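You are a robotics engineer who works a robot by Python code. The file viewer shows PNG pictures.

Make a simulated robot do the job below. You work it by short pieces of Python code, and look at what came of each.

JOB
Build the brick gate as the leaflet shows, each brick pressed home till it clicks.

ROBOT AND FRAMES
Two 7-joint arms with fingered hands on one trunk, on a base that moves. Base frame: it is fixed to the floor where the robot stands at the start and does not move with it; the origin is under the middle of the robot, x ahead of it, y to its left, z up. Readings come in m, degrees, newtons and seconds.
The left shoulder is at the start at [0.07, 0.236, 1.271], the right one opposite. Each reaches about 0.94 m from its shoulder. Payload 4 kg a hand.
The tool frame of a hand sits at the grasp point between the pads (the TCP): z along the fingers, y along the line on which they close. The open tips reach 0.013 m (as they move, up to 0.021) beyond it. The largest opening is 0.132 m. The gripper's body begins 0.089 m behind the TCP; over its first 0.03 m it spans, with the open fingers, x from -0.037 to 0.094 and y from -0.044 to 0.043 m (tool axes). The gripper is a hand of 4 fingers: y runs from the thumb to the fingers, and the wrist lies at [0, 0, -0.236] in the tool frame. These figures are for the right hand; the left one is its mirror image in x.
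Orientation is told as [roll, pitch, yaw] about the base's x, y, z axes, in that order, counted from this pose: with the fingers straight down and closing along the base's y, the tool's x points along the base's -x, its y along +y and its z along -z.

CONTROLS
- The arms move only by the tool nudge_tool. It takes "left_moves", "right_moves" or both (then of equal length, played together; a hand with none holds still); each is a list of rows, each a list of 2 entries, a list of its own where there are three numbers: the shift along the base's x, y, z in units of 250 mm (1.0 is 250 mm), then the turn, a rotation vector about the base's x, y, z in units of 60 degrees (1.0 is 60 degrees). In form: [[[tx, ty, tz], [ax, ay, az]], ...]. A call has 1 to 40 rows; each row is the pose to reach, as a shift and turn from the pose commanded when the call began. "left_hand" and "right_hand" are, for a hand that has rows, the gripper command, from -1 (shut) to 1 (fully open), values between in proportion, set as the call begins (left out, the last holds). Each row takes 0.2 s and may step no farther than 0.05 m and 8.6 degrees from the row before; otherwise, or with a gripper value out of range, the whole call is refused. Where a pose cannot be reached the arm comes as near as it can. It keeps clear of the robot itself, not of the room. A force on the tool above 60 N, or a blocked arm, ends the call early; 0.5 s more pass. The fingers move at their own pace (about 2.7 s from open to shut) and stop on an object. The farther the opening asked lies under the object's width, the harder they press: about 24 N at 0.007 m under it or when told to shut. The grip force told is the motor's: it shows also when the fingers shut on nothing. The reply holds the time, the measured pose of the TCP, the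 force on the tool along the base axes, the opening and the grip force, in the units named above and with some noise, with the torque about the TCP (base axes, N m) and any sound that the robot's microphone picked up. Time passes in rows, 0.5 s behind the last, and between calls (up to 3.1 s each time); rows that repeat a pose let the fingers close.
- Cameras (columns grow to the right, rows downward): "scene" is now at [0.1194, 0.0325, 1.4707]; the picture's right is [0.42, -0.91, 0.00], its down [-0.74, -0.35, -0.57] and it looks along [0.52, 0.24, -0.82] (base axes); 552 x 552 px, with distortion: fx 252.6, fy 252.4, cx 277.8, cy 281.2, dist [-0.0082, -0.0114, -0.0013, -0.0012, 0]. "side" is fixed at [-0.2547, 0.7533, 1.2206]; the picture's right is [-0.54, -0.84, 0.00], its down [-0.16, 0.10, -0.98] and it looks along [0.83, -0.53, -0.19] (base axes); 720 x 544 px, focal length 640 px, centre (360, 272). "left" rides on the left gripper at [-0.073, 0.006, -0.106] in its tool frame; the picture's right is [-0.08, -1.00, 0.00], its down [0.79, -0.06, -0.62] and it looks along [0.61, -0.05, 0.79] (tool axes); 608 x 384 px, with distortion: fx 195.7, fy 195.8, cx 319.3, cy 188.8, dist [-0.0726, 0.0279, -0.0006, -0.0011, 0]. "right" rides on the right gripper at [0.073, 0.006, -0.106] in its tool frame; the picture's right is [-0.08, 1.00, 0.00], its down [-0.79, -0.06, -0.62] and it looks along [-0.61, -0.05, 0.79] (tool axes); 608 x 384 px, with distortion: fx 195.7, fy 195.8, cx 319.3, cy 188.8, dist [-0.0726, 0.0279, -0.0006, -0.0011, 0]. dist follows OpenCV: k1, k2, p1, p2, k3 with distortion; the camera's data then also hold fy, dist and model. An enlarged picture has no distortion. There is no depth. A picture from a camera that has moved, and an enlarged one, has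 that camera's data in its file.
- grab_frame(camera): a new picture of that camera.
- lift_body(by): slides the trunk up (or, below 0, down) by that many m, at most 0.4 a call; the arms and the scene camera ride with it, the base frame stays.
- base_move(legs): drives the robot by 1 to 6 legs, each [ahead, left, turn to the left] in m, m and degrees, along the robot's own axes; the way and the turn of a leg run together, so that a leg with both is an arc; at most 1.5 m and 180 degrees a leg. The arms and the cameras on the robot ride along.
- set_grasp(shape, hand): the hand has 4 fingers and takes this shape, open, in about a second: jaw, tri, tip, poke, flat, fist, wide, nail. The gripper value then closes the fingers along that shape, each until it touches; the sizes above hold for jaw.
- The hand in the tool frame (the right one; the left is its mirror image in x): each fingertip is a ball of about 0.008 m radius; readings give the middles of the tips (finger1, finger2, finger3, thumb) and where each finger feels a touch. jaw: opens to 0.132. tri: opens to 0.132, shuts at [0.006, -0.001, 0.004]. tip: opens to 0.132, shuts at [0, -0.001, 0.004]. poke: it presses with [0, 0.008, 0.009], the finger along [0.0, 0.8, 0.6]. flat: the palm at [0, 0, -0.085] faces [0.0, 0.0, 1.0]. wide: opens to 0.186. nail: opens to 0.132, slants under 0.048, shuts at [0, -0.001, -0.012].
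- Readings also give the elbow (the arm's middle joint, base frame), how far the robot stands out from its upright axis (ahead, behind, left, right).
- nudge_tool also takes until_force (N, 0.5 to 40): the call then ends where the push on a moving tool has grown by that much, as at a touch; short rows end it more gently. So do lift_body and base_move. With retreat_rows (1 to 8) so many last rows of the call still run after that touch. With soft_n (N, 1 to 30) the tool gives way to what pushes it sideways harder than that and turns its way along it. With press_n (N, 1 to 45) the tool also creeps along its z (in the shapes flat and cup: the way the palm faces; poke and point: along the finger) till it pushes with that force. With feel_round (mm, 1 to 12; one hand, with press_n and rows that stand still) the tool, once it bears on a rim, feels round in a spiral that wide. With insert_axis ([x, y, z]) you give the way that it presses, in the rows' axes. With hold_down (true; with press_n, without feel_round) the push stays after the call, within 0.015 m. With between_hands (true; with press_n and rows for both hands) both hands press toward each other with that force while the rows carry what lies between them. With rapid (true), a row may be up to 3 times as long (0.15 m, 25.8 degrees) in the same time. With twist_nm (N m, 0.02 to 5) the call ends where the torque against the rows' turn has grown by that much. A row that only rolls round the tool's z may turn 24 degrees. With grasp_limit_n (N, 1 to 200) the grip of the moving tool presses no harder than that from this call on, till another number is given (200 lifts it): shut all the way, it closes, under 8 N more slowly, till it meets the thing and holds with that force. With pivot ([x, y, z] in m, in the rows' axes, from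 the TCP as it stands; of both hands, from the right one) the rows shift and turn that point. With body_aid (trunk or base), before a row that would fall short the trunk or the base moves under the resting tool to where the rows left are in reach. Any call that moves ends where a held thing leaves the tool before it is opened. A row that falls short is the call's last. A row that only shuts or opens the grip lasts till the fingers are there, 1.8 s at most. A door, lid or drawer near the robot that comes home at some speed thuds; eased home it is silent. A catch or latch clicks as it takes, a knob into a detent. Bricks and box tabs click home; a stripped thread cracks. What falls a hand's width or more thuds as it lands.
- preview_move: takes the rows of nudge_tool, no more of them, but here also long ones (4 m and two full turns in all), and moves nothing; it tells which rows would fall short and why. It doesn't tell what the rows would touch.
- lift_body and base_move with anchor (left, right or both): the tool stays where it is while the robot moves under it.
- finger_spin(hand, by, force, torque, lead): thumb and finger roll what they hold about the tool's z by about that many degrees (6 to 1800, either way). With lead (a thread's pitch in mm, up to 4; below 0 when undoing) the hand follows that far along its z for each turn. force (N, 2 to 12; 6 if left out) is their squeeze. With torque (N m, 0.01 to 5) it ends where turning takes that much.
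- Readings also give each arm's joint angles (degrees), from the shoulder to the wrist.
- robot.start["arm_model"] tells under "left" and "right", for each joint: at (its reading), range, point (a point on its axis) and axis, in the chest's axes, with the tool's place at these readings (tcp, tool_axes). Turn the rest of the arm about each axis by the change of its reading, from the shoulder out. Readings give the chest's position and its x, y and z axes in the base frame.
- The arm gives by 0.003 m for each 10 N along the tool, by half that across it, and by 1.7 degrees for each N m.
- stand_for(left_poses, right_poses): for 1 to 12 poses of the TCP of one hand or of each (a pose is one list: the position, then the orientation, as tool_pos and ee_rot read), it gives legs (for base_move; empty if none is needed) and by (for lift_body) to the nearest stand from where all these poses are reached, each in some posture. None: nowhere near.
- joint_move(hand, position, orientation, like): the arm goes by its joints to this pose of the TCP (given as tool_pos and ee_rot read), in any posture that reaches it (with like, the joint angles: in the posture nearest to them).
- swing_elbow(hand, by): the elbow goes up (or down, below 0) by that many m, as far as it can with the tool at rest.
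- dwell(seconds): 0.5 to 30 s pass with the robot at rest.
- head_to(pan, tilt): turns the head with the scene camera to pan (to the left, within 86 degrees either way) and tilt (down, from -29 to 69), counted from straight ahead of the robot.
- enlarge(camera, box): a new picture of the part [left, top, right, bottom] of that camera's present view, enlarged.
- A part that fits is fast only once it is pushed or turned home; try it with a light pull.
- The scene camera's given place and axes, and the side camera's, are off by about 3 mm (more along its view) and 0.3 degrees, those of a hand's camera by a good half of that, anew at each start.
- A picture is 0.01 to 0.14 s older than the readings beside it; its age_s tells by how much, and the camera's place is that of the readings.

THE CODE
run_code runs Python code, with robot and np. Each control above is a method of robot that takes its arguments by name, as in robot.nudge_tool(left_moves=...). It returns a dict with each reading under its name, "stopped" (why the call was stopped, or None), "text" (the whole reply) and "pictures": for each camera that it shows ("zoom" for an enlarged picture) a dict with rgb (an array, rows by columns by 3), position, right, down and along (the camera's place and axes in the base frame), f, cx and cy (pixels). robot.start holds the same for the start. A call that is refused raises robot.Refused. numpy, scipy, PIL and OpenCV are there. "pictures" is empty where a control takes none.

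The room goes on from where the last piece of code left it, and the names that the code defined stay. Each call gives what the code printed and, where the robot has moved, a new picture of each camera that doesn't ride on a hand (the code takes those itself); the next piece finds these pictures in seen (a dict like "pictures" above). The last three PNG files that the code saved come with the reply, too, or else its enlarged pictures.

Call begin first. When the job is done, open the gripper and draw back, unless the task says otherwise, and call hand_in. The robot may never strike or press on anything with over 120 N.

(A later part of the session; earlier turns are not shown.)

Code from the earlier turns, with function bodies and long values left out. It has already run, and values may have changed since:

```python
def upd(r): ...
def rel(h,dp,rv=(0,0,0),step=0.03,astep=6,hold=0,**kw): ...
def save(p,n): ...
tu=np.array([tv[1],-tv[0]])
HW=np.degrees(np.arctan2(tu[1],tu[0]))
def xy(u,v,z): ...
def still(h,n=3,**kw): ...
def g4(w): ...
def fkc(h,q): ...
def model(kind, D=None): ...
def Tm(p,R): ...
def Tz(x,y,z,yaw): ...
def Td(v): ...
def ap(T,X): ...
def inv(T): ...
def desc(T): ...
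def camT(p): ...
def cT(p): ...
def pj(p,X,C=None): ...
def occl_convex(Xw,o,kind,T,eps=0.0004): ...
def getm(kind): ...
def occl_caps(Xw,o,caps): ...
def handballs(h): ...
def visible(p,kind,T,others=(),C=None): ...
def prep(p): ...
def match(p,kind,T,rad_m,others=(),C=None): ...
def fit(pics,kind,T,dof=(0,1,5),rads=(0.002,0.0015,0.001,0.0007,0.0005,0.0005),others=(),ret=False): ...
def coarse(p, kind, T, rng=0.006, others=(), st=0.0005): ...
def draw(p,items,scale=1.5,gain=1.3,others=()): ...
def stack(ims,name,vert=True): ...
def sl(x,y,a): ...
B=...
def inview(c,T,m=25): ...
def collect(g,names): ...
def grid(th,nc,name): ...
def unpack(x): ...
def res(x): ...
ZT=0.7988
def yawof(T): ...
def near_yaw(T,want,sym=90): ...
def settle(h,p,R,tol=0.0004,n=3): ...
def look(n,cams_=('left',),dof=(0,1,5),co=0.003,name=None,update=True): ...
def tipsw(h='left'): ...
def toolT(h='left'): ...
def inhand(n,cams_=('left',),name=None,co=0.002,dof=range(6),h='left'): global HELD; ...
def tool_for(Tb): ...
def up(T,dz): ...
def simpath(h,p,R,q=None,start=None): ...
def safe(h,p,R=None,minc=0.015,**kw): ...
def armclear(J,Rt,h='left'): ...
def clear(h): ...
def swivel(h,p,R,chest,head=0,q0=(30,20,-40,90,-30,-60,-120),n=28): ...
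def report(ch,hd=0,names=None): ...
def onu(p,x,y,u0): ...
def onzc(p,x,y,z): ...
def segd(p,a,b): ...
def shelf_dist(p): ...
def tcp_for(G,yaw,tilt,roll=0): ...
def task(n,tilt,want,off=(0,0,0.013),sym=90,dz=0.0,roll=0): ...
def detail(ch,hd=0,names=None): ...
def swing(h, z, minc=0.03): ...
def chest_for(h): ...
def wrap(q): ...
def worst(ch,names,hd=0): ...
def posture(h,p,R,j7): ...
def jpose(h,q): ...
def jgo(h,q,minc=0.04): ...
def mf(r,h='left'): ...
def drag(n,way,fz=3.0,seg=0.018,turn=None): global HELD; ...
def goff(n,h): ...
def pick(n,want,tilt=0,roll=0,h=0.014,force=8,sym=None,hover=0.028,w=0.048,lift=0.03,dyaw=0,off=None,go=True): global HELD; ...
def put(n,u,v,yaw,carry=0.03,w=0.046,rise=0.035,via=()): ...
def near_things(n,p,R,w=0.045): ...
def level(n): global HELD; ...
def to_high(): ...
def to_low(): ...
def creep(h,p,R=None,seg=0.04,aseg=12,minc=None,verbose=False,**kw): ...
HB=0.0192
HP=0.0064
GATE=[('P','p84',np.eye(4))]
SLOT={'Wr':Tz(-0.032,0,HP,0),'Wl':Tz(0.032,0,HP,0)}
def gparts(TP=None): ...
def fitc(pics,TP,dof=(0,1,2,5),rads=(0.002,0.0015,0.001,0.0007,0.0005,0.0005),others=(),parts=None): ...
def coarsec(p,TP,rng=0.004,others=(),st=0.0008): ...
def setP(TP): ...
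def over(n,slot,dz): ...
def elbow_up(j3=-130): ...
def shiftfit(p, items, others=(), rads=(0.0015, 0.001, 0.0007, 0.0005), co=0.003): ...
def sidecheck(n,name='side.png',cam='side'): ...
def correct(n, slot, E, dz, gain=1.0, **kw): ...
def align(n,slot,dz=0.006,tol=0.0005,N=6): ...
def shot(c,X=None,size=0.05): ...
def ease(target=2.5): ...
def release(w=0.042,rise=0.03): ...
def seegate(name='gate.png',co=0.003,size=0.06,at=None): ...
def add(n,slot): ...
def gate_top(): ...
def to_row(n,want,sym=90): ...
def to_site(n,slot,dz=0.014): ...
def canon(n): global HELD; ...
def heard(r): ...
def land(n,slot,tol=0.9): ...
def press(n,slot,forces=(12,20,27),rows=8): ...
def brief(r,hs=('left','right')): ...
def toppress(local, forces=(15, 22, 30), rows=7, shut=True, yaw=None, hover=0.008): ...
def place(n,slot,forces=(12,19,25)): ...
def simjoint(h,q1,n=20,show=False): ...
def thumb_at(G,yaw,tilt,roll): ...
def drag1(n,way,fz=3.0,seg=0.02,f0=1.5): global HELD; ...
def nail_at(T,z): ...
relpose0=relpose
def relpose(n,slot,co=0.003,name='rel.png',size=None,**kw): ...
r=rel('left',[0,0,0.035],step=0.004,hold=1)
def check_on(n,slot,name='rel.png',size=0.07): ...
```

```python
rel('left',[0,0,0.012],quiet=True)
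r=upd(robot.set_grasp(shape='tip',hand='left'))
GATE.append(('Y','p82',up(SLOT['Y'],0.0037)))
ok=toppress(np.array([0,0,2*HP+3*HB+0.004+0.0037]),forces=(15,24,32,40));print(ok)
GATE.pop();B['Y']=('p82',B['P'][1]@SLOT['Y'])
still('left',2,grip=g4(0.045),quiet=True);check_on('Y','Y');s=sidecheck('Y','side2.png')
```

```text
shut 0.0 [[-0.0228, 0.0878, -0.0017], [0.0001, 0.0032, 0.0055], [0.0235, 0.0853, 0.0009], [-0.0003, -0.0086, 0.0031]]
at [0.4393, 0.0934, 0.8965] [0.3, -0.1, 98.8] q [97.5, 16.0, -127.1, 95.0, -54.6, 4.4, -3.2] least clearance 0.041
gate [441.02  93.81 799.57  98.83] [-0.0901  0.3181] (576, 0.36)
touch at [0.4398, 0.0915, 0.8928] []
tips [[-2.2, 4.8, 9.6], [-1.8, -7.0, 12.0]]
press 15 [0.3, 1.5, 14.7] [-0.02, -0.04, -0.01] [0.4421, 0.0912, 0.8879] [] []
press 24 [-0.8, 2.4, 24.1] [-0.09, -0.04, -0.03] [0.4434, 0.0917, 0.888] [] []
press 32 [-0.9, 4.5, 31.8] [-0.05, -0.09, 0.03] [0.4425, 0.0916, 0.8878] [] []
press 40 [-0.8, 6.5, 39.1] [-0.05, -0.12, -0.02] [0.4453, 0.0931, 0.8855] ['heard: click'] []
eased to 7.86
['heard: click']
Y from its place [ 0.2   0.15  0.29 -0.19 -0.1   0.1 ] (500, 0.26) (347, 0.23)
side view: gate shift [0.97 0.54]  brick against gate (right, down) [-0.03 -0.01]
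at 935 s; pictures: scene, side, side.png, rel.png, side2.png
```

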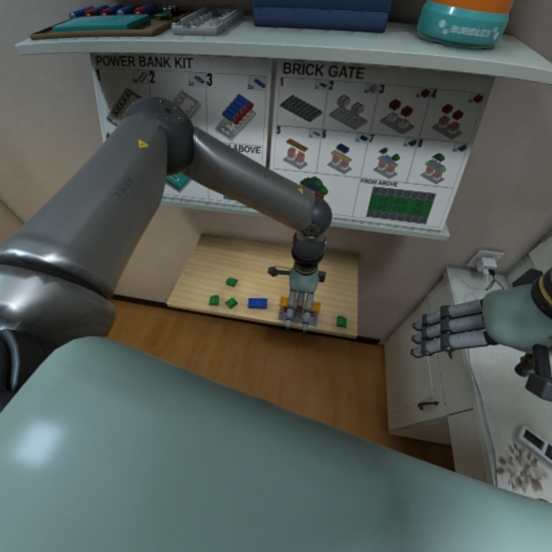

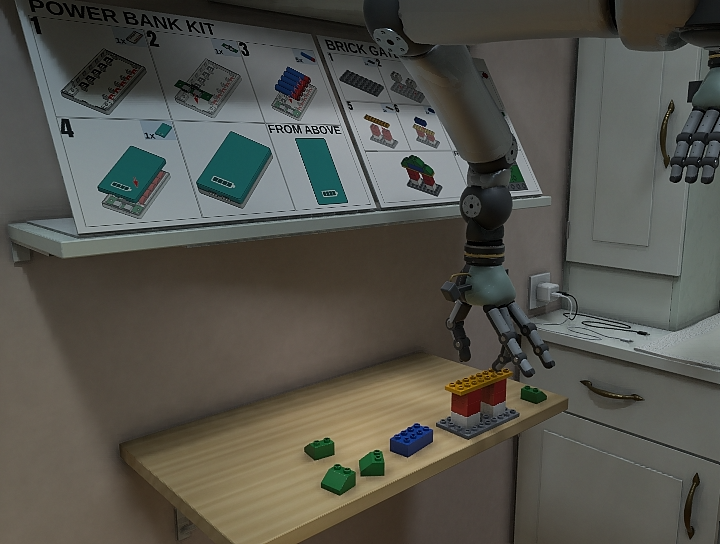

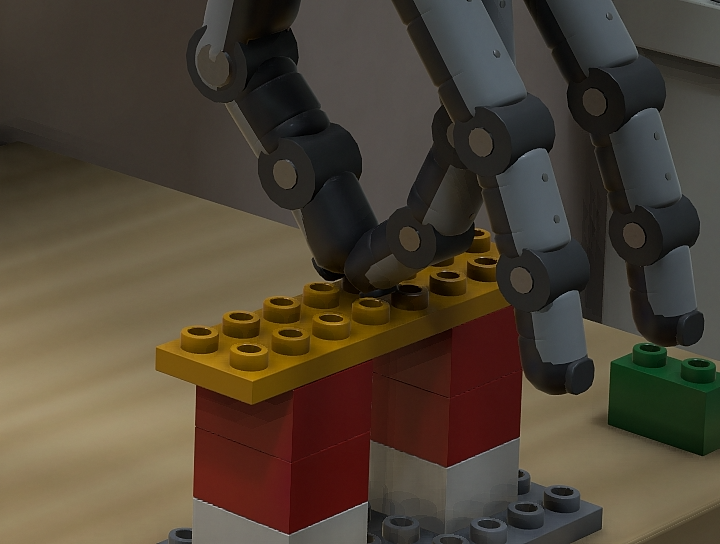

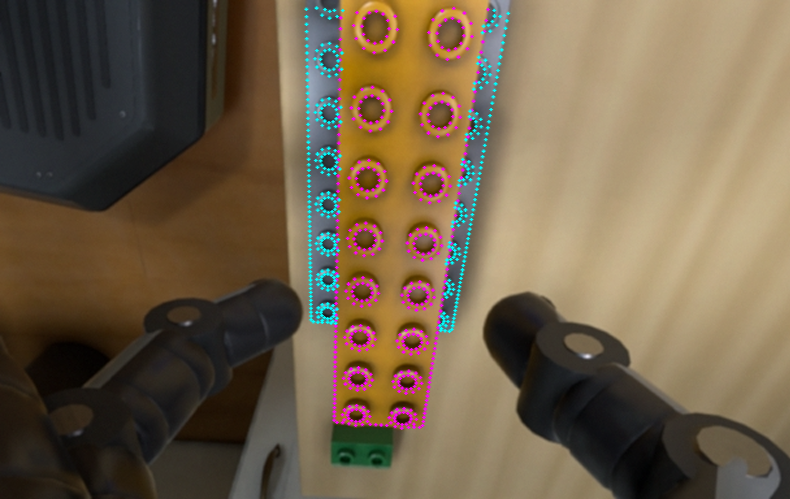

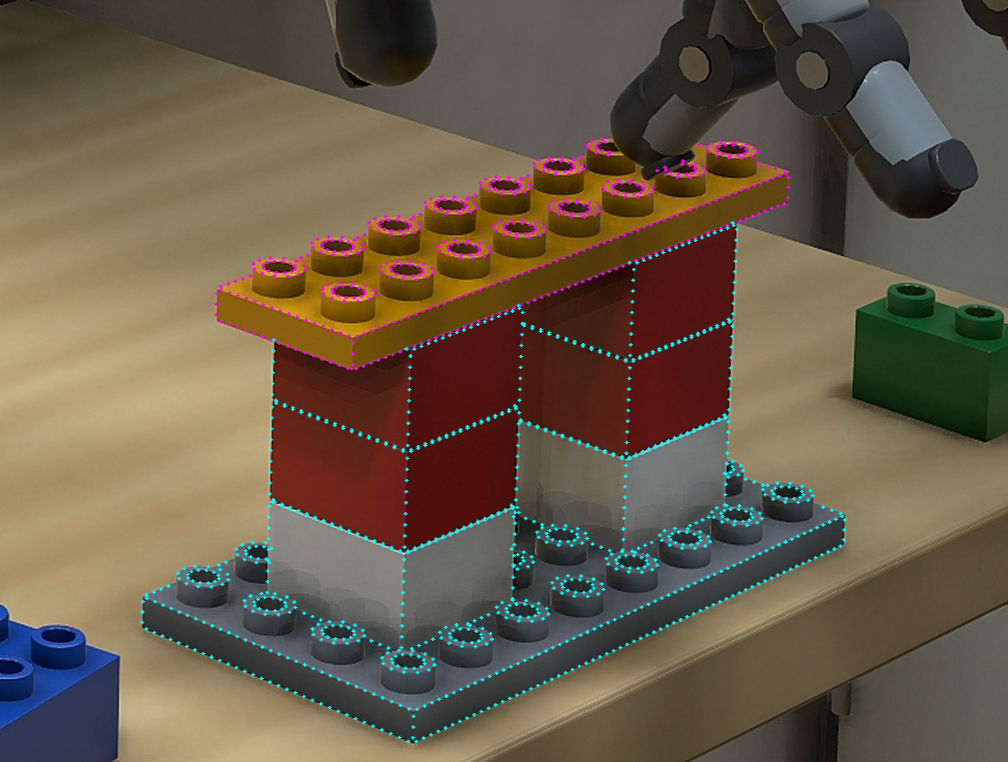

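```python
add('Y','Y')
zt=2*HP+3*HB+0.004
print(toppress(np.array([0.032,0,zt]),forces=(20,30)))
print(toppress(np.array([-0.032,0,zt]),forces=(20,30),shut=False))
GATE.pop();still('left',2,grip=g4(0.045),quiet=True);creep('left',*tcp_for(ap(B['P'][1],[0,0,zt+0.03]),HW+90,0));still('left',2,quiet=True)
check_on('Y','Y');s=sidecheck('Y','side2.png');add('Y','Y')
```

```text
shut 0.0002 [[-0.0229, 0.0855, 0.0001], [0.0005, 0.004, 0.0044], [0.0228, 0.086, 0.0], [-0.0001, -0.0067, 0.0032]]
at [0.4342, 0.1285, 0.8942] [-0.3, 0.2, 98.9] q [97.6, 21.5, -127.6, 98.6, -54.5, 1.7, -5.7] least clearance 0.043
gate [439.85  93.93 799.97  98.72] [-0.0912  0.3184] (757, 0.27)
touch at [0.434, 0.1238, 0.8889] []
tips [[-1.9, 6.1, 9.1], [-1.5, -5.5, 11.4]]
press 20 [-0.4, 3.7, 21.5] [-0.02, -0.06, -0.01] [0.435, 0.1246, 0.8873] [] []
press 30 [-1.9, 4.3, 29.2] [0.0, -0.09, -0.02] [0.436, 0.1229, 0.8865] [] []
eased to 4.27
[]
at [0.4447, 0.0625, 0.8971] [0.0, 0.1, 98.6] q [95.1, 12.8, -123.3, 91.6, -57.4, 3.8, -2.9] least clearance 0.042
gate [439.29  94.53 799.34  98.86] [-0.0916  0.3191] (459, 0.29)
touch at [0.4428, 0.0631, 0.8885] []
tips [[0.1, 6.3, 9.4], [0.8, -4.4, 12.8]]
press 20 [-2.8, 0.6, 21.0] [0.09, 0.03, 0.02] [0.4414, 0.0611, 0.8881] [] []
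press 30 [-2.4, 3.1, 30.7] [0.19, 0.07, 0.04] [0.4418, 0.061, 0.8877] [] []
eased to 3.63
[]
at [0.44, 0.0944, 0.9075] [0.3, 0.1, 99.1] q [96.5, 18.2, -123.0, 96.0, -58.4, 3.2, -4.1] least clearance 0.04
Y from its place [ 0.16  0.16  0.3  -0.09 -0.05  0.06] (506, 0.25) (356, 0.28)
side view: gate shift [-0.41 -0.11]  brick against gate (right, down) [-0.01  0.04]
at 972 s; pictures: scene, side, side.png, rel.png, side2.png
```

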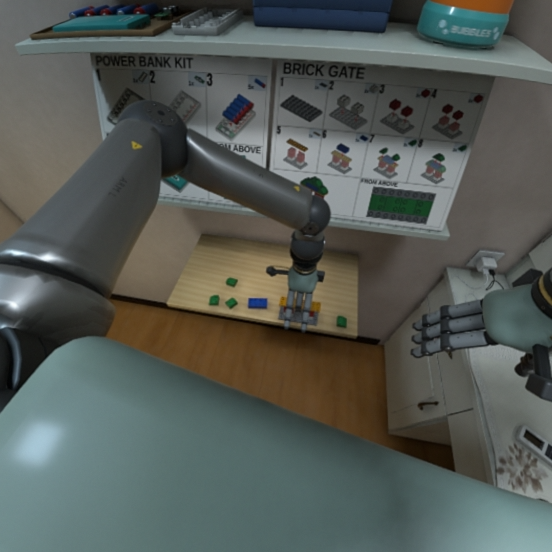

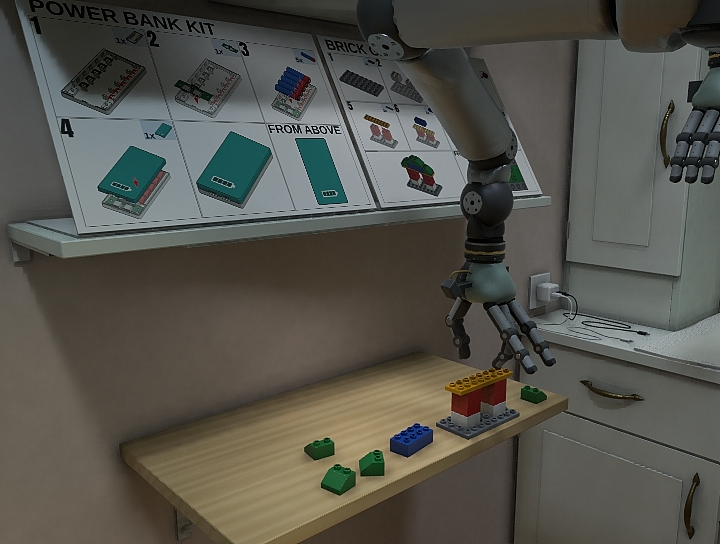

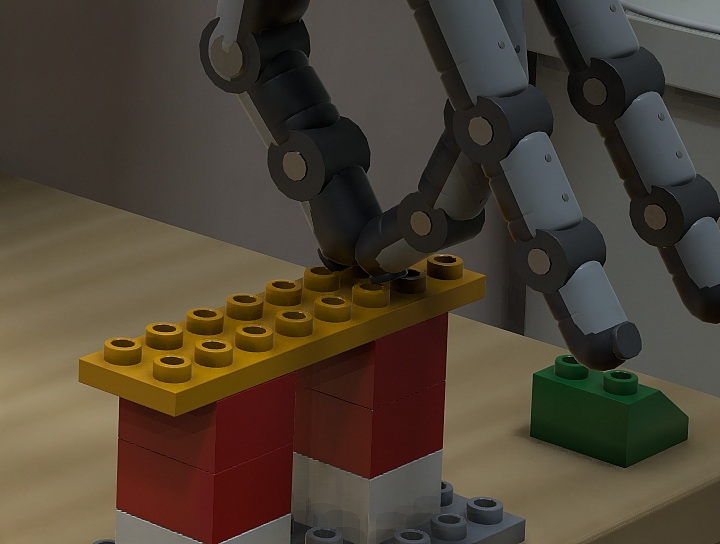

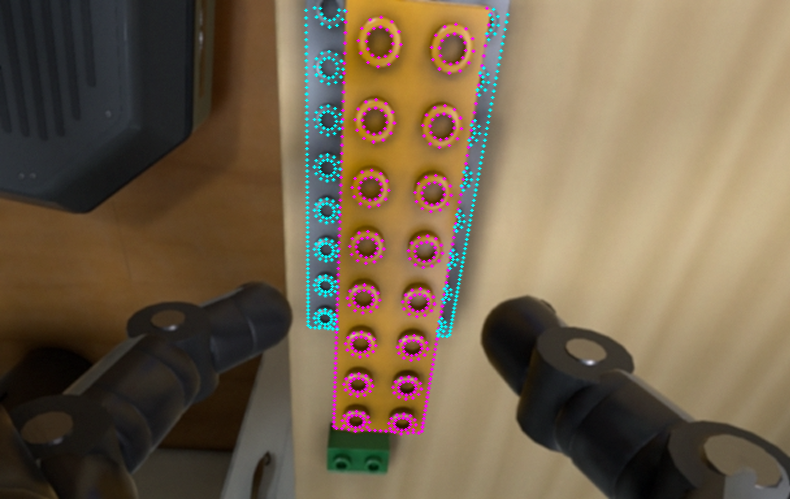

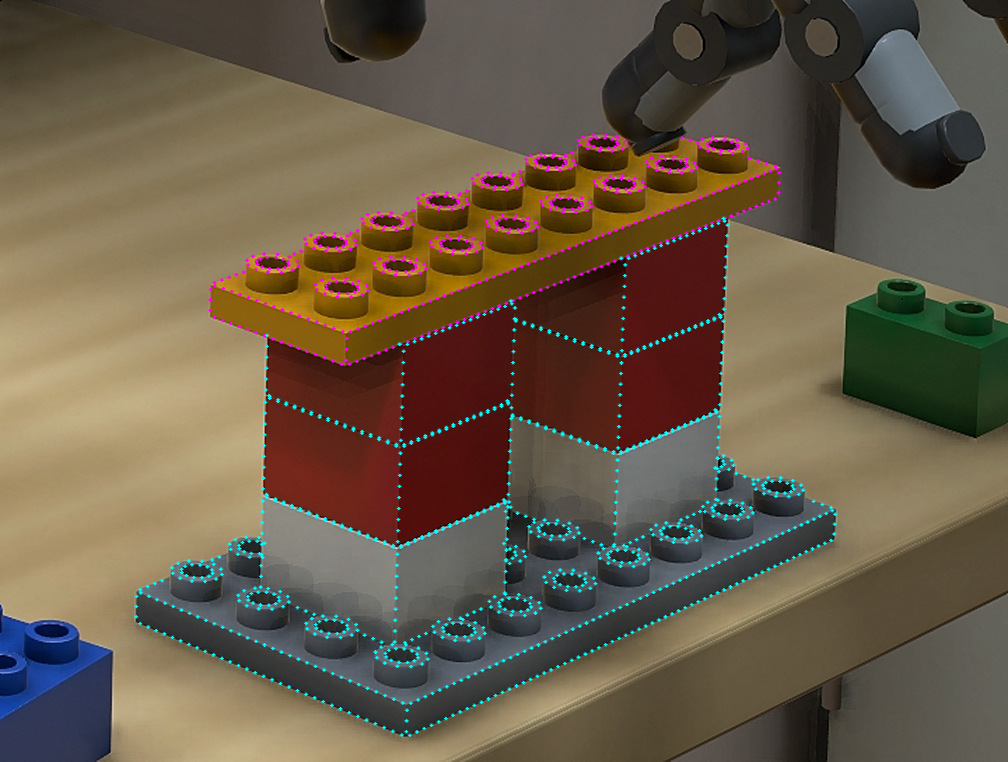

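```python
creep('left',*tcp_for(xy(-0.10,0.46,0.905),108,0),seg=0.06)
creep('left',*tcp_for(xy(-0.09,0.458,0.865),108,0));elbow_up(-136)
T,ps=pick('B',108,tilt=0,roll=0,h=0.0145,w=0.046,force=24)
canon('B')
rel('left',np.r_[-0.01*tu,0.0],quiet=True)
creep('left',*tool_for(Tz(*xy(-0.095,0.46,gate_top()+0.012),HW+90)))
creep('left',*over('B','B',0.018),seg=0.05);elbow_up();creep('left',*over('B','B',0.014));still('left',1,quiet=True)
E,p=relpose('B','B',co=0.005);s=sidecheck('B')
```

```text
at [0.4092, 0.2324, 0.9085] [0.2, -0.1, 107.9] q [96.4, 40.8, -123.3, 106.9, -60.8, -3.4, -8.4] least clearance 0.047
at [0.4175, 0.2312, 0.869] [-0.4, 0.3, 108.3] q [91.4, 38.8, -124.0, 101.5, -56.8, -5.5, -10.9] least clearance 0.04
elbow up: clearance 0.04 -> 0.043 least 0.041
  q [93.7, 37.2, -128.3, 101.5, -53.6, -4.2, -9.7] {'arm': np.float64(0.041)} None False
room at the grasp (np.float64(0.0448), 'P', 3)
at [0.4266, 0.2338, 0.8464] [0.3, -0.2, 107.8] q [90.8, 35.2, -128.6, 96.4, -52.1, -3.2, -12.3] least clearance 0.022
B seen [428.16 233.69 798.88   0.     0.   107.94] moved [0.4 0.2 0.1] (317, 0.25)
B seen [427.46 234.5  799.69   0.     0.   108.01] moved [-0.7  0.8  0.8] (313, 0.21)
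B seen [428.16 234.56 798.64   0.     0.   107.98] moved [ 0.7  0.1 -1.1] (311, 0.25)
B seen [427.73 233.59 799.72   0.     0.   108.09] moved [-0.4 -1.   1.1] (313, 0.23)
tips [[24.1, 105.2, 29.8], [2.0, 32.6, 12.7], [-21.4, 104.9, 31.0], [0.5, -30.2, 15.3]]
left pos [0.4257, 0.2338, 0.8177] rot [0.0, -0.1, 107.8] F [0.1, 0.5, -0.3] T [0.0, 0.0, 0.01] w 0.0298 gf 24.0 elbow [0.2971, 0.4133, 1.306]
t 986.4 stopped None ['left_mean force: [0.05, 0.11, 0.07]', 'left_touch: [-, [0.0003, 0.0153, 0.0039], -, [0.0001, -0.0164, 0.002]]', 'right_mean force: [0.13, -0.18, -0.42]', "left joints allow a turn about the tool's z of: [160.0, -200.0]"]
B world [426.27 236.03 830.95  -0.24   0.21 107.99] in hand [ -1.26   0.36 -16.77  -0.19   0.36   0.15] (284, 0.31)
at [0.4154, 0.2347, 0.9014] [0.1, -0.1, 98.5] q [96.0, 40.2, -123.6, 105.0, -60.2, -3.1, -18.9] least clearance 0.042
at [0.4402, 0.0935, 0.904] [-0.2, -0.6, 98.5] q [92.3, 19.4, -117.4, 94.4, -63.8, -0.2, -6.9] least clearance 0.042
elbow up: clearance 0.042 -> 0.042 least 0.042
  q [100.2, 14.5, -130.0, 96.2, -52.4, 5.7, -1.3] {'arm': np.float64(0.042)} None False
at [0.4394, 0.0945, 0.9021] [0.4, -0.5, 98.5] q [99.6, 15.2, -128.7, 95.9, -53.7, 6.0, -2.2] least clearance 0.04
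brick from its place [ 0.46  0.73 14.27  0.03 -0.34 -0.16] hand [ -1.13   0.33 -16.77  -0.28   0.13   0.17] (289, 0.28) plate [439.87  94.29 798.84  98.88] (289, 0.33)
side view: gate shift [ 0.7 -0.6]  brick against gate (right, down) [ 0.08 -0.06]
at 996 s; pictures: scene, side, hand.png, rel.png, side.png
```

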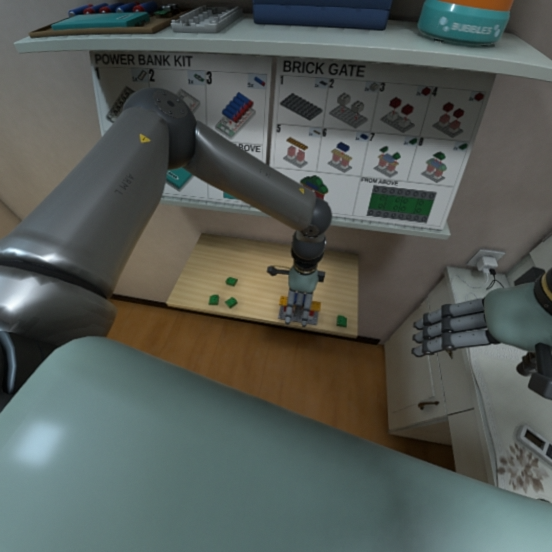

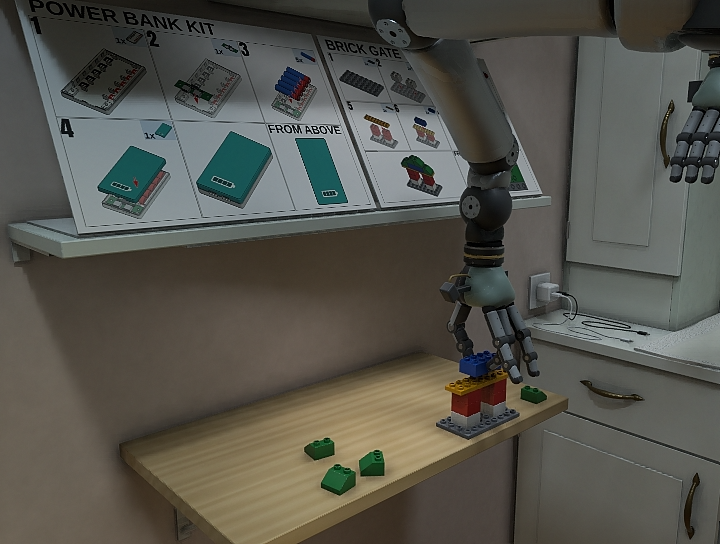

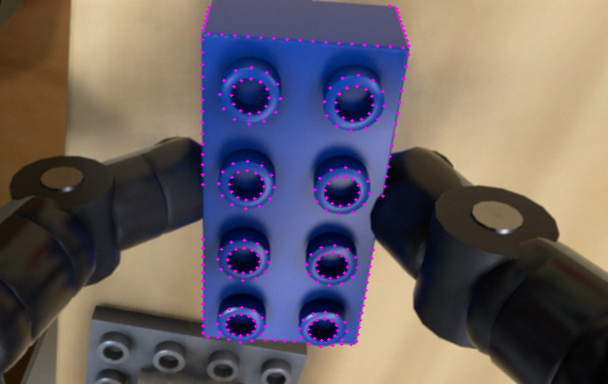

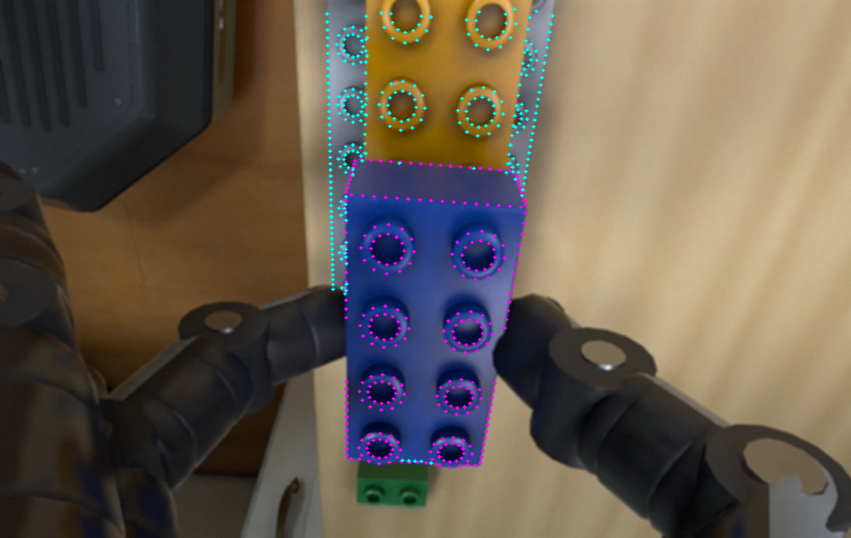

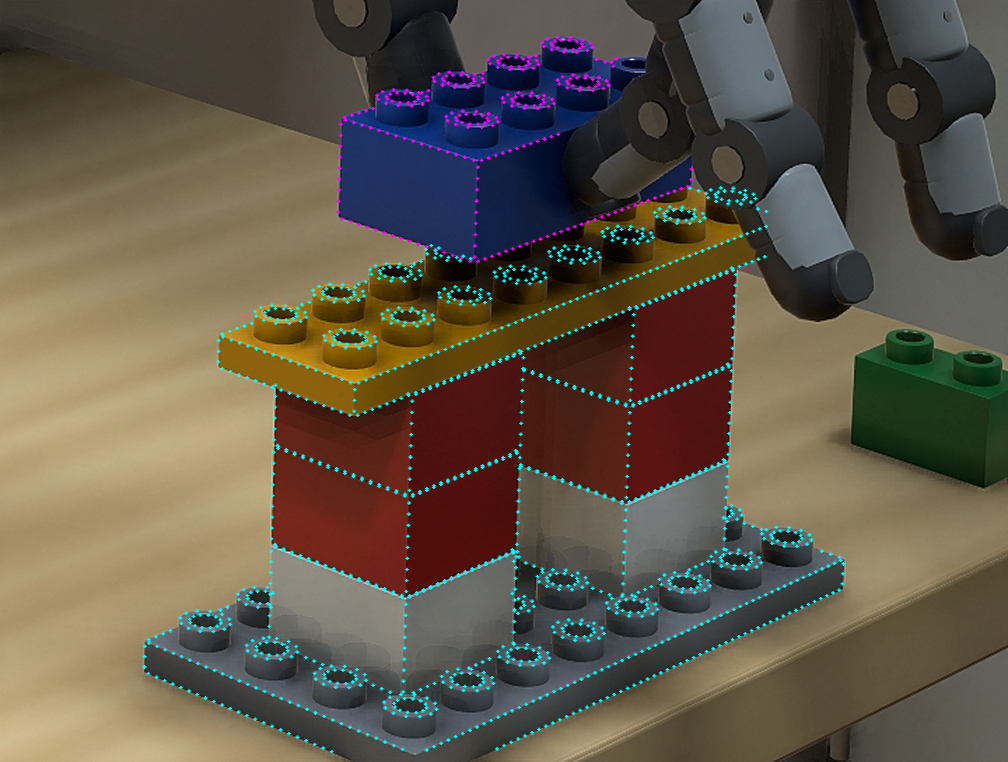

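```python
E=land('B','B');ok=press('B','B',forces=(12,20,27));print(ok)
release(rise=0.028);add('B','B');p=seegate()
if not ok: print(toppress(np.array([0,0,2*HP+4*HB+0.004]),forces=(20,28,35,42)))
save(shot('side',B['P'][1][:3,3]+[0,0,0.06],0.07),'side.png')
```

```text
brick from its place [ 0.48  0.73 14.34  0.02 -0.33 -0.15] hand [ -1.13   0.33 -16.77  -0.28   0.13   0.17] (289, 0.28) plate [439.88  94.28 798.77  98.87] (288, 0.33)
brick from its place [-0.68  1.5   5.67 -0.04 -0.44 -0.18] hand [ -1.08   0.33 -16.68  -0.28   0.11   0.19] (293, 0.28) plate [439.75  94.19 800.64  98.92] (340, 0.35)
brick from its place [ 0.5  -0.52  6.76 -0.08 -0.08  0.33] hand [ -0.97   0.33 -16.6   -0.27  -0.01   0.2 ] (294, 0.24) plate [440.84  93.94 799.44  98.86] (340, 0.35)
brick from its place [ 0.42 -0.43  6.63 -0.16 -0.06  0.32] hand [ -1.03   0.29 -16.66  -0.35   0.04   0.2 ] (295, 0.26) plate [440.84  93.92 799.47  98.86] (341, 0.33)
brick from its place [-0.67 -0.47  5.66  0.02 -0.01  0.35] hand [ -1.01   0.35 -16.65  -0.25   0.04   0.2 ] (290, 0.27) plate [439.76  93.6  800.21  98.86] (336, 0.32)
brick from its place [-0.67 -0.4   5.64  0.07  0.03  0.33] hand [ -1.05   0.37 -16.69  -0.2    0.08   0.19] (290, 0.26) plate [439.81  93.56 800.18  98.86] (332, 0.33)
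brick from its place [ 0.37  0.05  5.94 -0.07 -0.02  0.35] hand [ -1.01   0.32 -16.61  -0.34   0.05   0.2 ] (293, 0.26) plate [439.05  93.58 800.14  98.84] (327, 0.32)
touch at [0.4411, 0.0944, 0.891] []
brick from its place [ 0.12  0.19  3.55  0.07 -0.09  0.06] hand [ -1.04   0.4  -16.63  -0.17   0.04   0.18] (292, 0.31) plate [439.82  94.94 799.74  99.04] (337, 0.31)
press 12 [-1.6, 1.3, 11.8] [0.0, 0.04, -0.04] 0.0298 [] ['left_touch: [-, [0.0003, 0.0159, 0.0037], -, [-0.0006, -0.0148, 0.0018]]']
brick from its place [-0.02  0.13  2.95  0.48  0.08 -0.01] hand [ -0.96   0.68 -15.79   0.27   0.03   0.1 ] (290, 0.27) plate [440.13  93.46 798.81  99.16] (346, 0.35)
press 20 [-3.3, 2.9, 20.4] [0.02, 0.07, -0.01] 0.0304 [] ['left_touch: [-, [-0.0004, 0.0167, 0.0039], -, [0.0006, -0.0144, 0.0014]]']
brick from its place [ 0.02  0.13  2.73  0.61 -0.15  0.01] hand [ -0.81   1.09 -14.88   0.5   -0.15   0.09] (295, 0.27) plate [441.61  93.26 800.19  99.19] (354, 0.32)
press 27 [-1.7, 3.5, 28.3] [0.0, 0.04, -0.02] 0.0319 ['heard: click'] ['left_touch: [-, [-0.0003, 0.0173, 0.0027], -, [0.0012, -0.0146, 0.0018]]']
brick from its place [-0.19  0.07 -0.18  0.2   0.12  0.  ] hand [ -0.92   1.24 -13.88   0.15   0.2    0.04] (297, 0.25) plate [440.09  94.49 799.81  99.15] (369, 0.32)
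True
eased to 3.49
open 0.0425 [-0.1   0.    0.14]
gate [440.71  94.65 799.91  99.07] [-0.0902  0.319 ] (757, 0.31)
at 1018 s; pictures: scene, side, rel.png, gate.png, side.png
```

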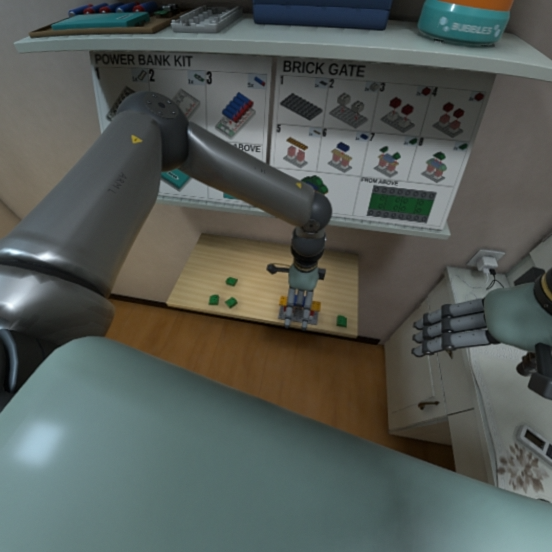

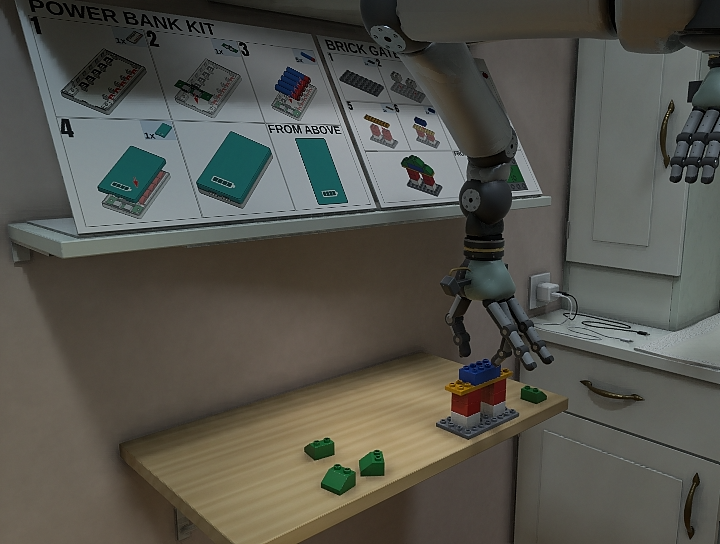

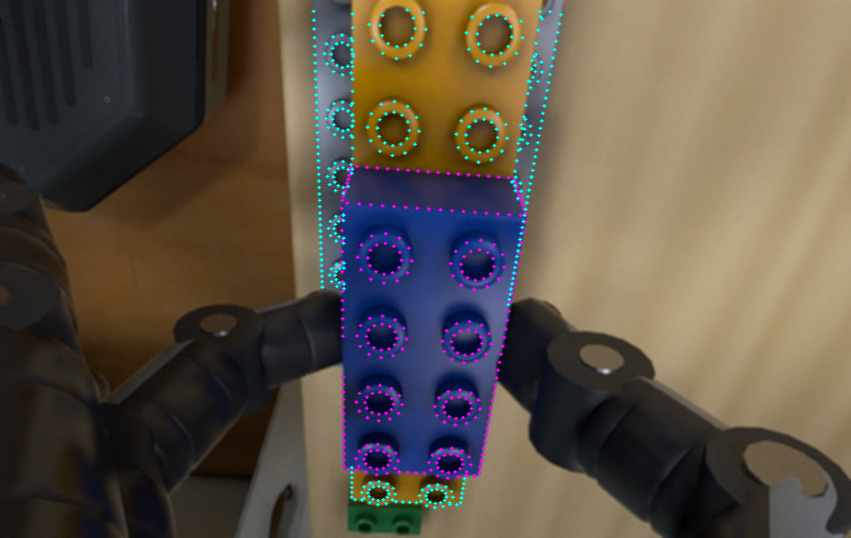

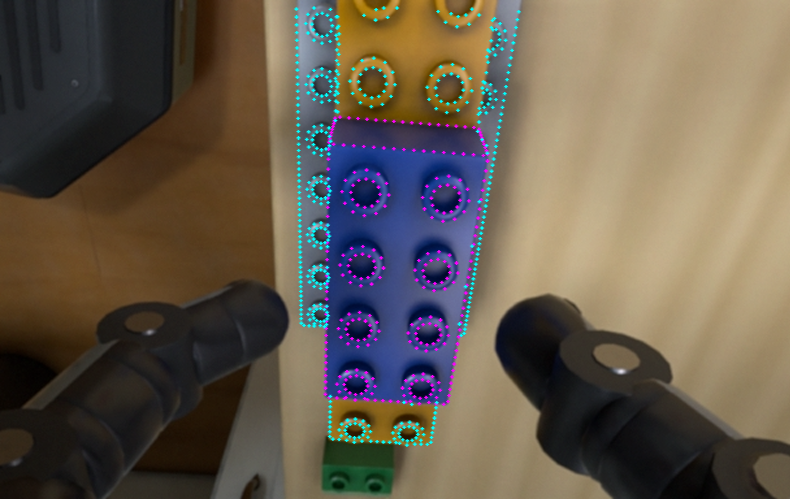

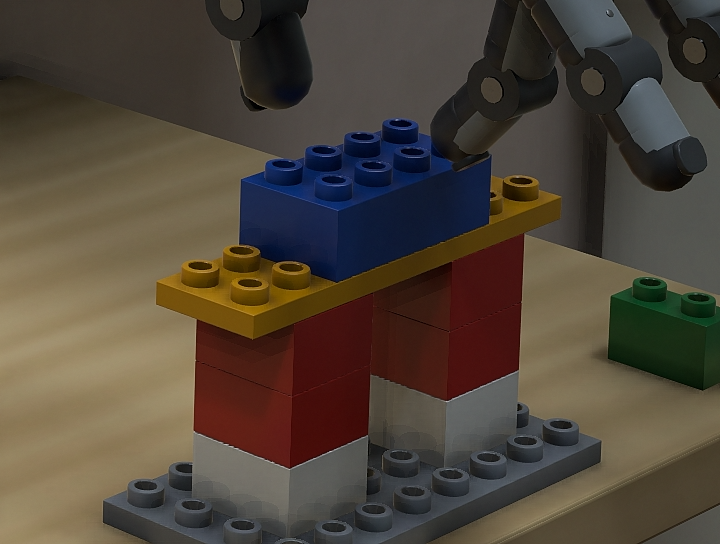

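```python
creep('left',*tcp_for(xy(-0.097,0.30,0.925),HW+90,0),grip=g4(0.046))
creep('left',*tcp_for(xy(-0.097,0.179,0.92),HW+90,0),seg=0.05)
creep('left',*tcp_for(xy(-0.097,0.179,0.87),HW+90,0),verbose=True)
T,ps=pick('G4',99,tilt=0,roll=0,off=[-0.004,0,0.0145],w=0.046,force=24)
creep('left',*tool_for(Tz(*xy(-0.095,0.18,gate_top()+0.01),HW-90)))
def outslot(slot,d): SLOT[slot+'o']=SLOT[slot]@Tz(d,0,0,0);return slot+'o'
so=outslot('Gr1',0.003)
creep('left',*over('G4',so,0.03),seg=0.05);elbow_up();still('left',1,quiet=True)
E,p=relpose('G4',so,co=0.005);s=sidecheck('G4')
```

```text
at [0.4366, 0.0736, 0.9305] [0.3, 0.3, 99.0] q [99.8, 15.9, -122.7, 97.3, -58.7, 5.8, -0.7] least clearance 0.047
at [0.4567, -0.0433, 0.9249] [0.1, 0.2, 98.9] q [95.5, -2.1, -119.1, 78.2, -61.9, 11.1, 0.8] least clearance 0.046
   [92.8, -3.2, -120.5, 75.8, -60.6, 9.9, -0.2] [0.3471, 0.1909, 1.3449] 0.046
   [89.8, -4.1, -122.0, 73.2, -58.9, 8.6, -1.3] [0.3436, 0.1871, 1.3279] 0.047
at [0.4551, -0.0433, 0.8724] [0.1, 0.1, 98.8] q [89.8, -4.1, -122.0, 73.2, -58.9, 8.6, -1.3] least clearance 0.046
room at the grasp (np.float64(0.0637), 'P', 5)
at [0.4534, -0.0419, 0.8477] [-0.3, 0.0, 99.0] q [87.4, -5.3, -124.2, 70.9, -56.7, 7.6, -1.6] least clearance 0.053
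G4 seen [456.08 -47.79 798.33   0.     0.   -80.88] moved [-0.  -0.5 -0.5] (165, 0.29)
G4 seen [457.64 -47.97 799.73   0.     0.   -80.73] moved [ 1.6 -0.2  1.4] (162, 0.39)
G4 seen [455.87 -47.17 799.42   0.     0.   -80.77] moved [-1.8  0.8 -0.3] (161, 0.4)
G4 seen [455.68 -47.42 799.06   0.     0.   -80.7 ] moved [-0.2 -0.2 -0.4] (162, 0.36)
tips [[-27.3, -105.7, 29.0], [-4.2, -32.9, 12.0], [18.9, -103.6, 28.0], [-5.2, 29.9, 13.6]]
left pos [0.453, -0.043, 0.8173] rot [0.3, -0.2, 99.4] F [0.0, 0.2, 0.0] T [0.0, 0.03, 0.01] w 0.0288 gf 23.7 elbow [0.3385, 0.1688, 1.2864]
t 1031.7 stopped None ['left_mean force: [0.02, 0.22, 0.01]', 'left_touch: [-, [0.0002, 0.0163, 0.004], -, [0.0004, -0.015, 0.003]]', 'right_mean force: [0.03, -0.05, 0.15]', "left joints allow a turn about the tool's z of: [180.0, -200.0]"]
G4 world [453.66 -47.39 831.81   1.09   0.23 -80.4 ] in hand [  -5.14    0.24  -16.79    1.27    0.09 -179.87] (152, 0.35)
at [0.456, -0.038, 0.9202] [1.1, -0.1, 99.0] q [95.8, -2.2, -120.4, 77.6, -61.0, 13.1, 0.3] least clearance 0.042
at [0.449, 0.0499, 0.9161] [1.3, -0.1, 99.0] q [97.2, 11.2, -121.9, 90.1, -59.6, 8.2, -2.2] least clearance 0.035
elbow up: clearance 0.035 -> 0.034 least 0.034
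  q [102.2, 7.7, -130.4, 91.4, -51.1, 12.4, 2.2] {'arm': np.float64(0.034)} None False
brick from its place [-2.66  1.18 28.65 -0.2  -0.04 -0.09] hand [ -5.28   0.23 -17.09   1.17  -0.25 179.92] (145, 0.14) plate [439.89  93.34 800.18  99.04] (336, 0.39)
side view: gate shift [-0.22  0.8 ]  brick against gate (right, down) [-0.11 -0.69]
at 1038 s; pictures: scene, side, hand.png, rel.png, side.png
```

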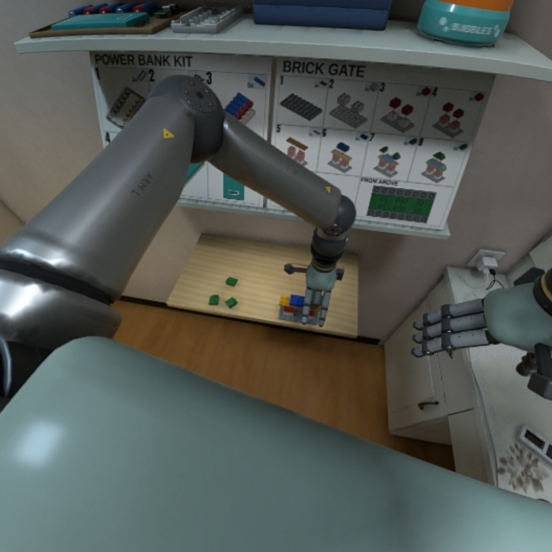

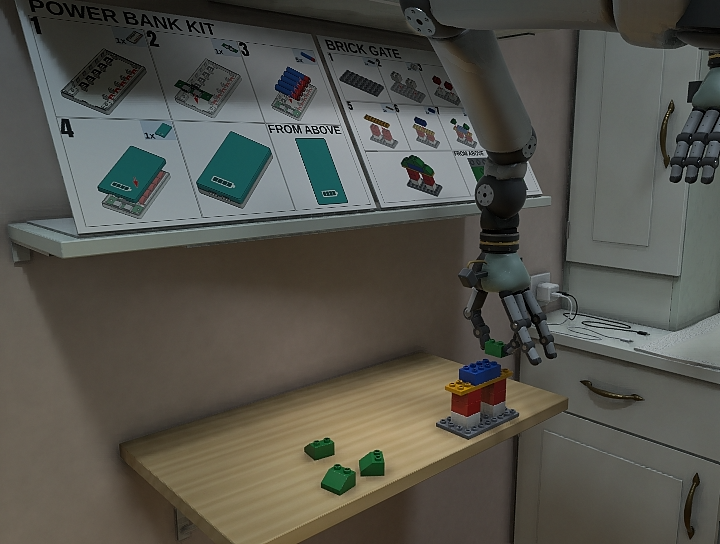

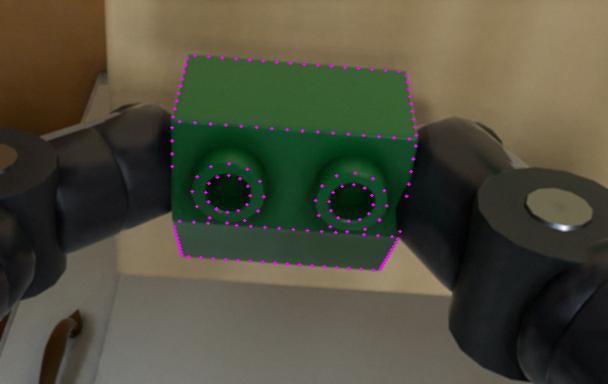

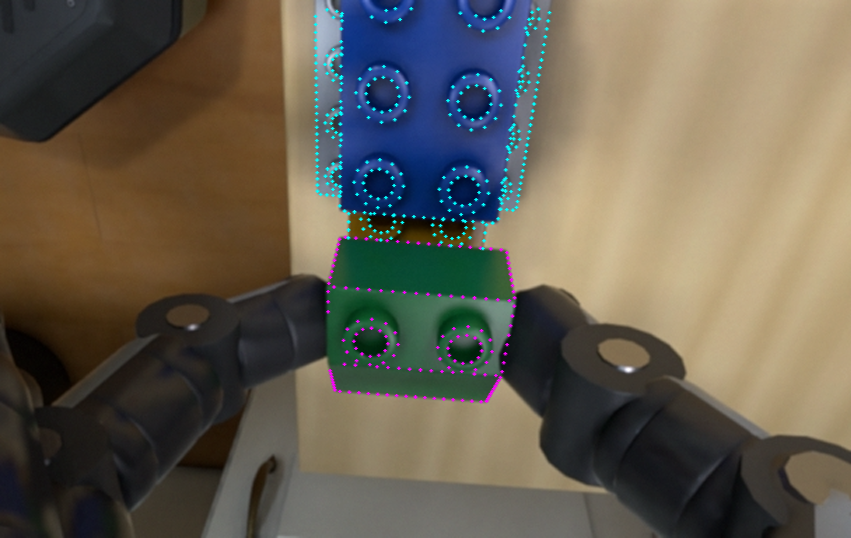

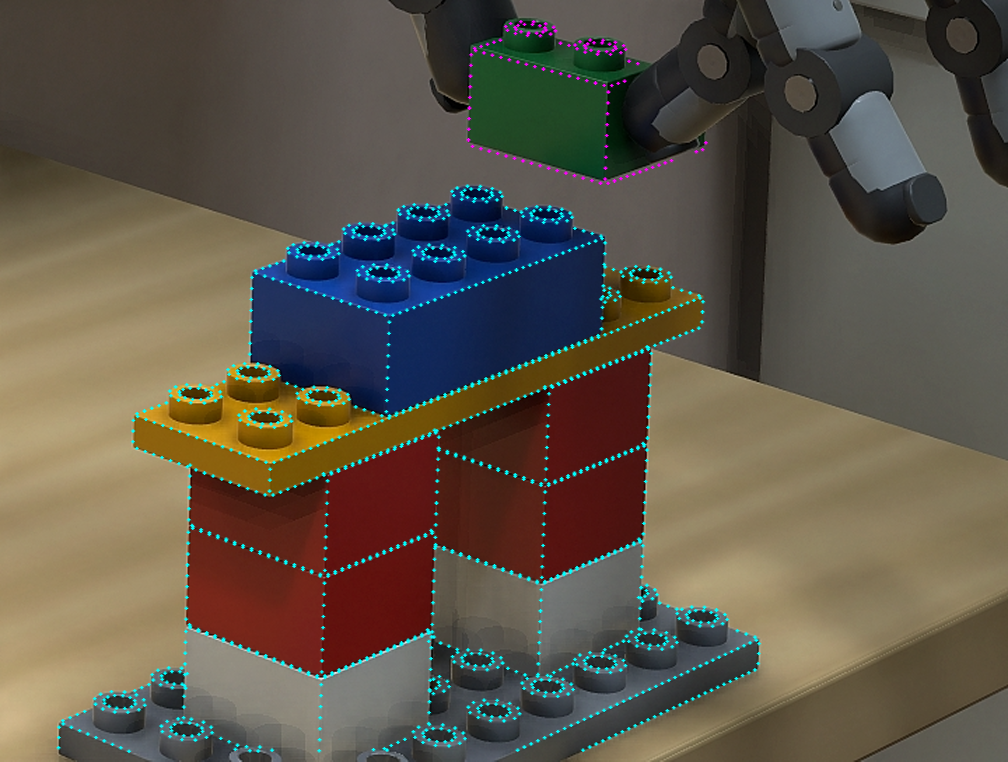

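```python
def slope_in(n,slot):
    so=outslot(slot,0.0025)
    E=align(n,so,dz=0.026,tol=0.001,N=3)
    r=correct(n,so,E,0.0075,until_force=3)
    if r['stopped']:raise RuntimeError('touch beside the neighbour')
    so=outslot(slot,0.0003)
    E=land(n,so);return E
E=slope_in('G4','Gr1');s=sidecheck('G4')
ok=press('G4','Gr1',forces=(10,16,22));print(ok)
if ok: release();add('G4','Gr1');p=seegate()
save(shot('side',B['P'][1][:3,3]+[0,0,0.06],0.07),'side.png')
```

```text
brick from its place [-2.14  1.15 28.57 -0.21 -0.03 -0.11] hand [ -5.29   0.22 -17.09   1.16  -0.24 179.94] (147, 0.14) plate [439.9   93.36 800.26  99.07] (334, 0.4)
brick from its place [ 0.41  0.08 26.21 -0.05 -0.02 -0.19] hand [ -5.31   0.21 -17.12   1.14  -0.26 179.98] (148, 0.13) plate [440.39  93.01 800.66  99.16] (330, 0.35)
brick from its place [ 1.63  0.46  7.2   0.    0.05 -0.23] hand [  -5.2     0.2   -17.01    1.21   -0.22 -179.99] (139, 0.19) plate [440.96  93.25 799.75  99.18] (294, 0.37)
brick from its place [-0.08 -0.38  6.33 -0.09 -0.   -0.24] hand [  -5.12    0.22  -16.92    1.14   -0.2  -179.95] (129, 0.16) plate [440.94  93.98 799.31  99.18] (293, 0.35)
touch at [0.4466, 0.0489, 0.8912] []
brick from its place [-0.11 -0.09  2.82 -0.14 -0.19 -0.05] hand [ -4.93   0.27 -16.55   1.19  -0.46 179.98] (116, 0.24) plate [440.36  93.96 798.78  99.  ] (278, 0.3)
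side view: gate shift [ 1.12 -0.53]  brick against gate (right, down) [-0.05 -0.43]
press 10 [-1.8, 2.4, 9.3] [-0.01, -0.01, 0.01] 0.0289 [] ['left_touch: [-, [-0.0003, 0.0155, 0.0039], -, [-0.0003, -0.0152, 0.0028]]']
brick from its place [ 0.29 -0.11  2.22 -0.64 -1.11 -0.12] hand [ -5.1    0.35 -15.85   0.51  -1.31 179.94] (127, 0.2) plate [440.02  93.49 799.58  99.05] (267, 0.33)
press 16 [-1.9, 1.0, 16.6] [0.05, -0.08, -0.01] 0.0291 ['heard: click'] ['left_touch: [-, [-0.0003, 0.0163, 0.0033], -, [-0.0005, -0.0151, 0.003]]']
brick from its place [ 0.41 -0.04 -0.61 -0.19  0.12  0.13] hand [  -5.06    0.33  -15.68    0.84   -0.01 -179.9 ] (134, 0.22) plate [440.47  93.16 799.77  98.97] (294, 0.3)
True
eased to 4.45
open 0.0408 [-0.01 -0.08 -0.39]
gate [439.76  94.12 800.07  98.99] [-0.0912  0.3186] (453, 0.35)
at 1058 s; pictures: scene, side, rel.png, gate.png, side.png
```

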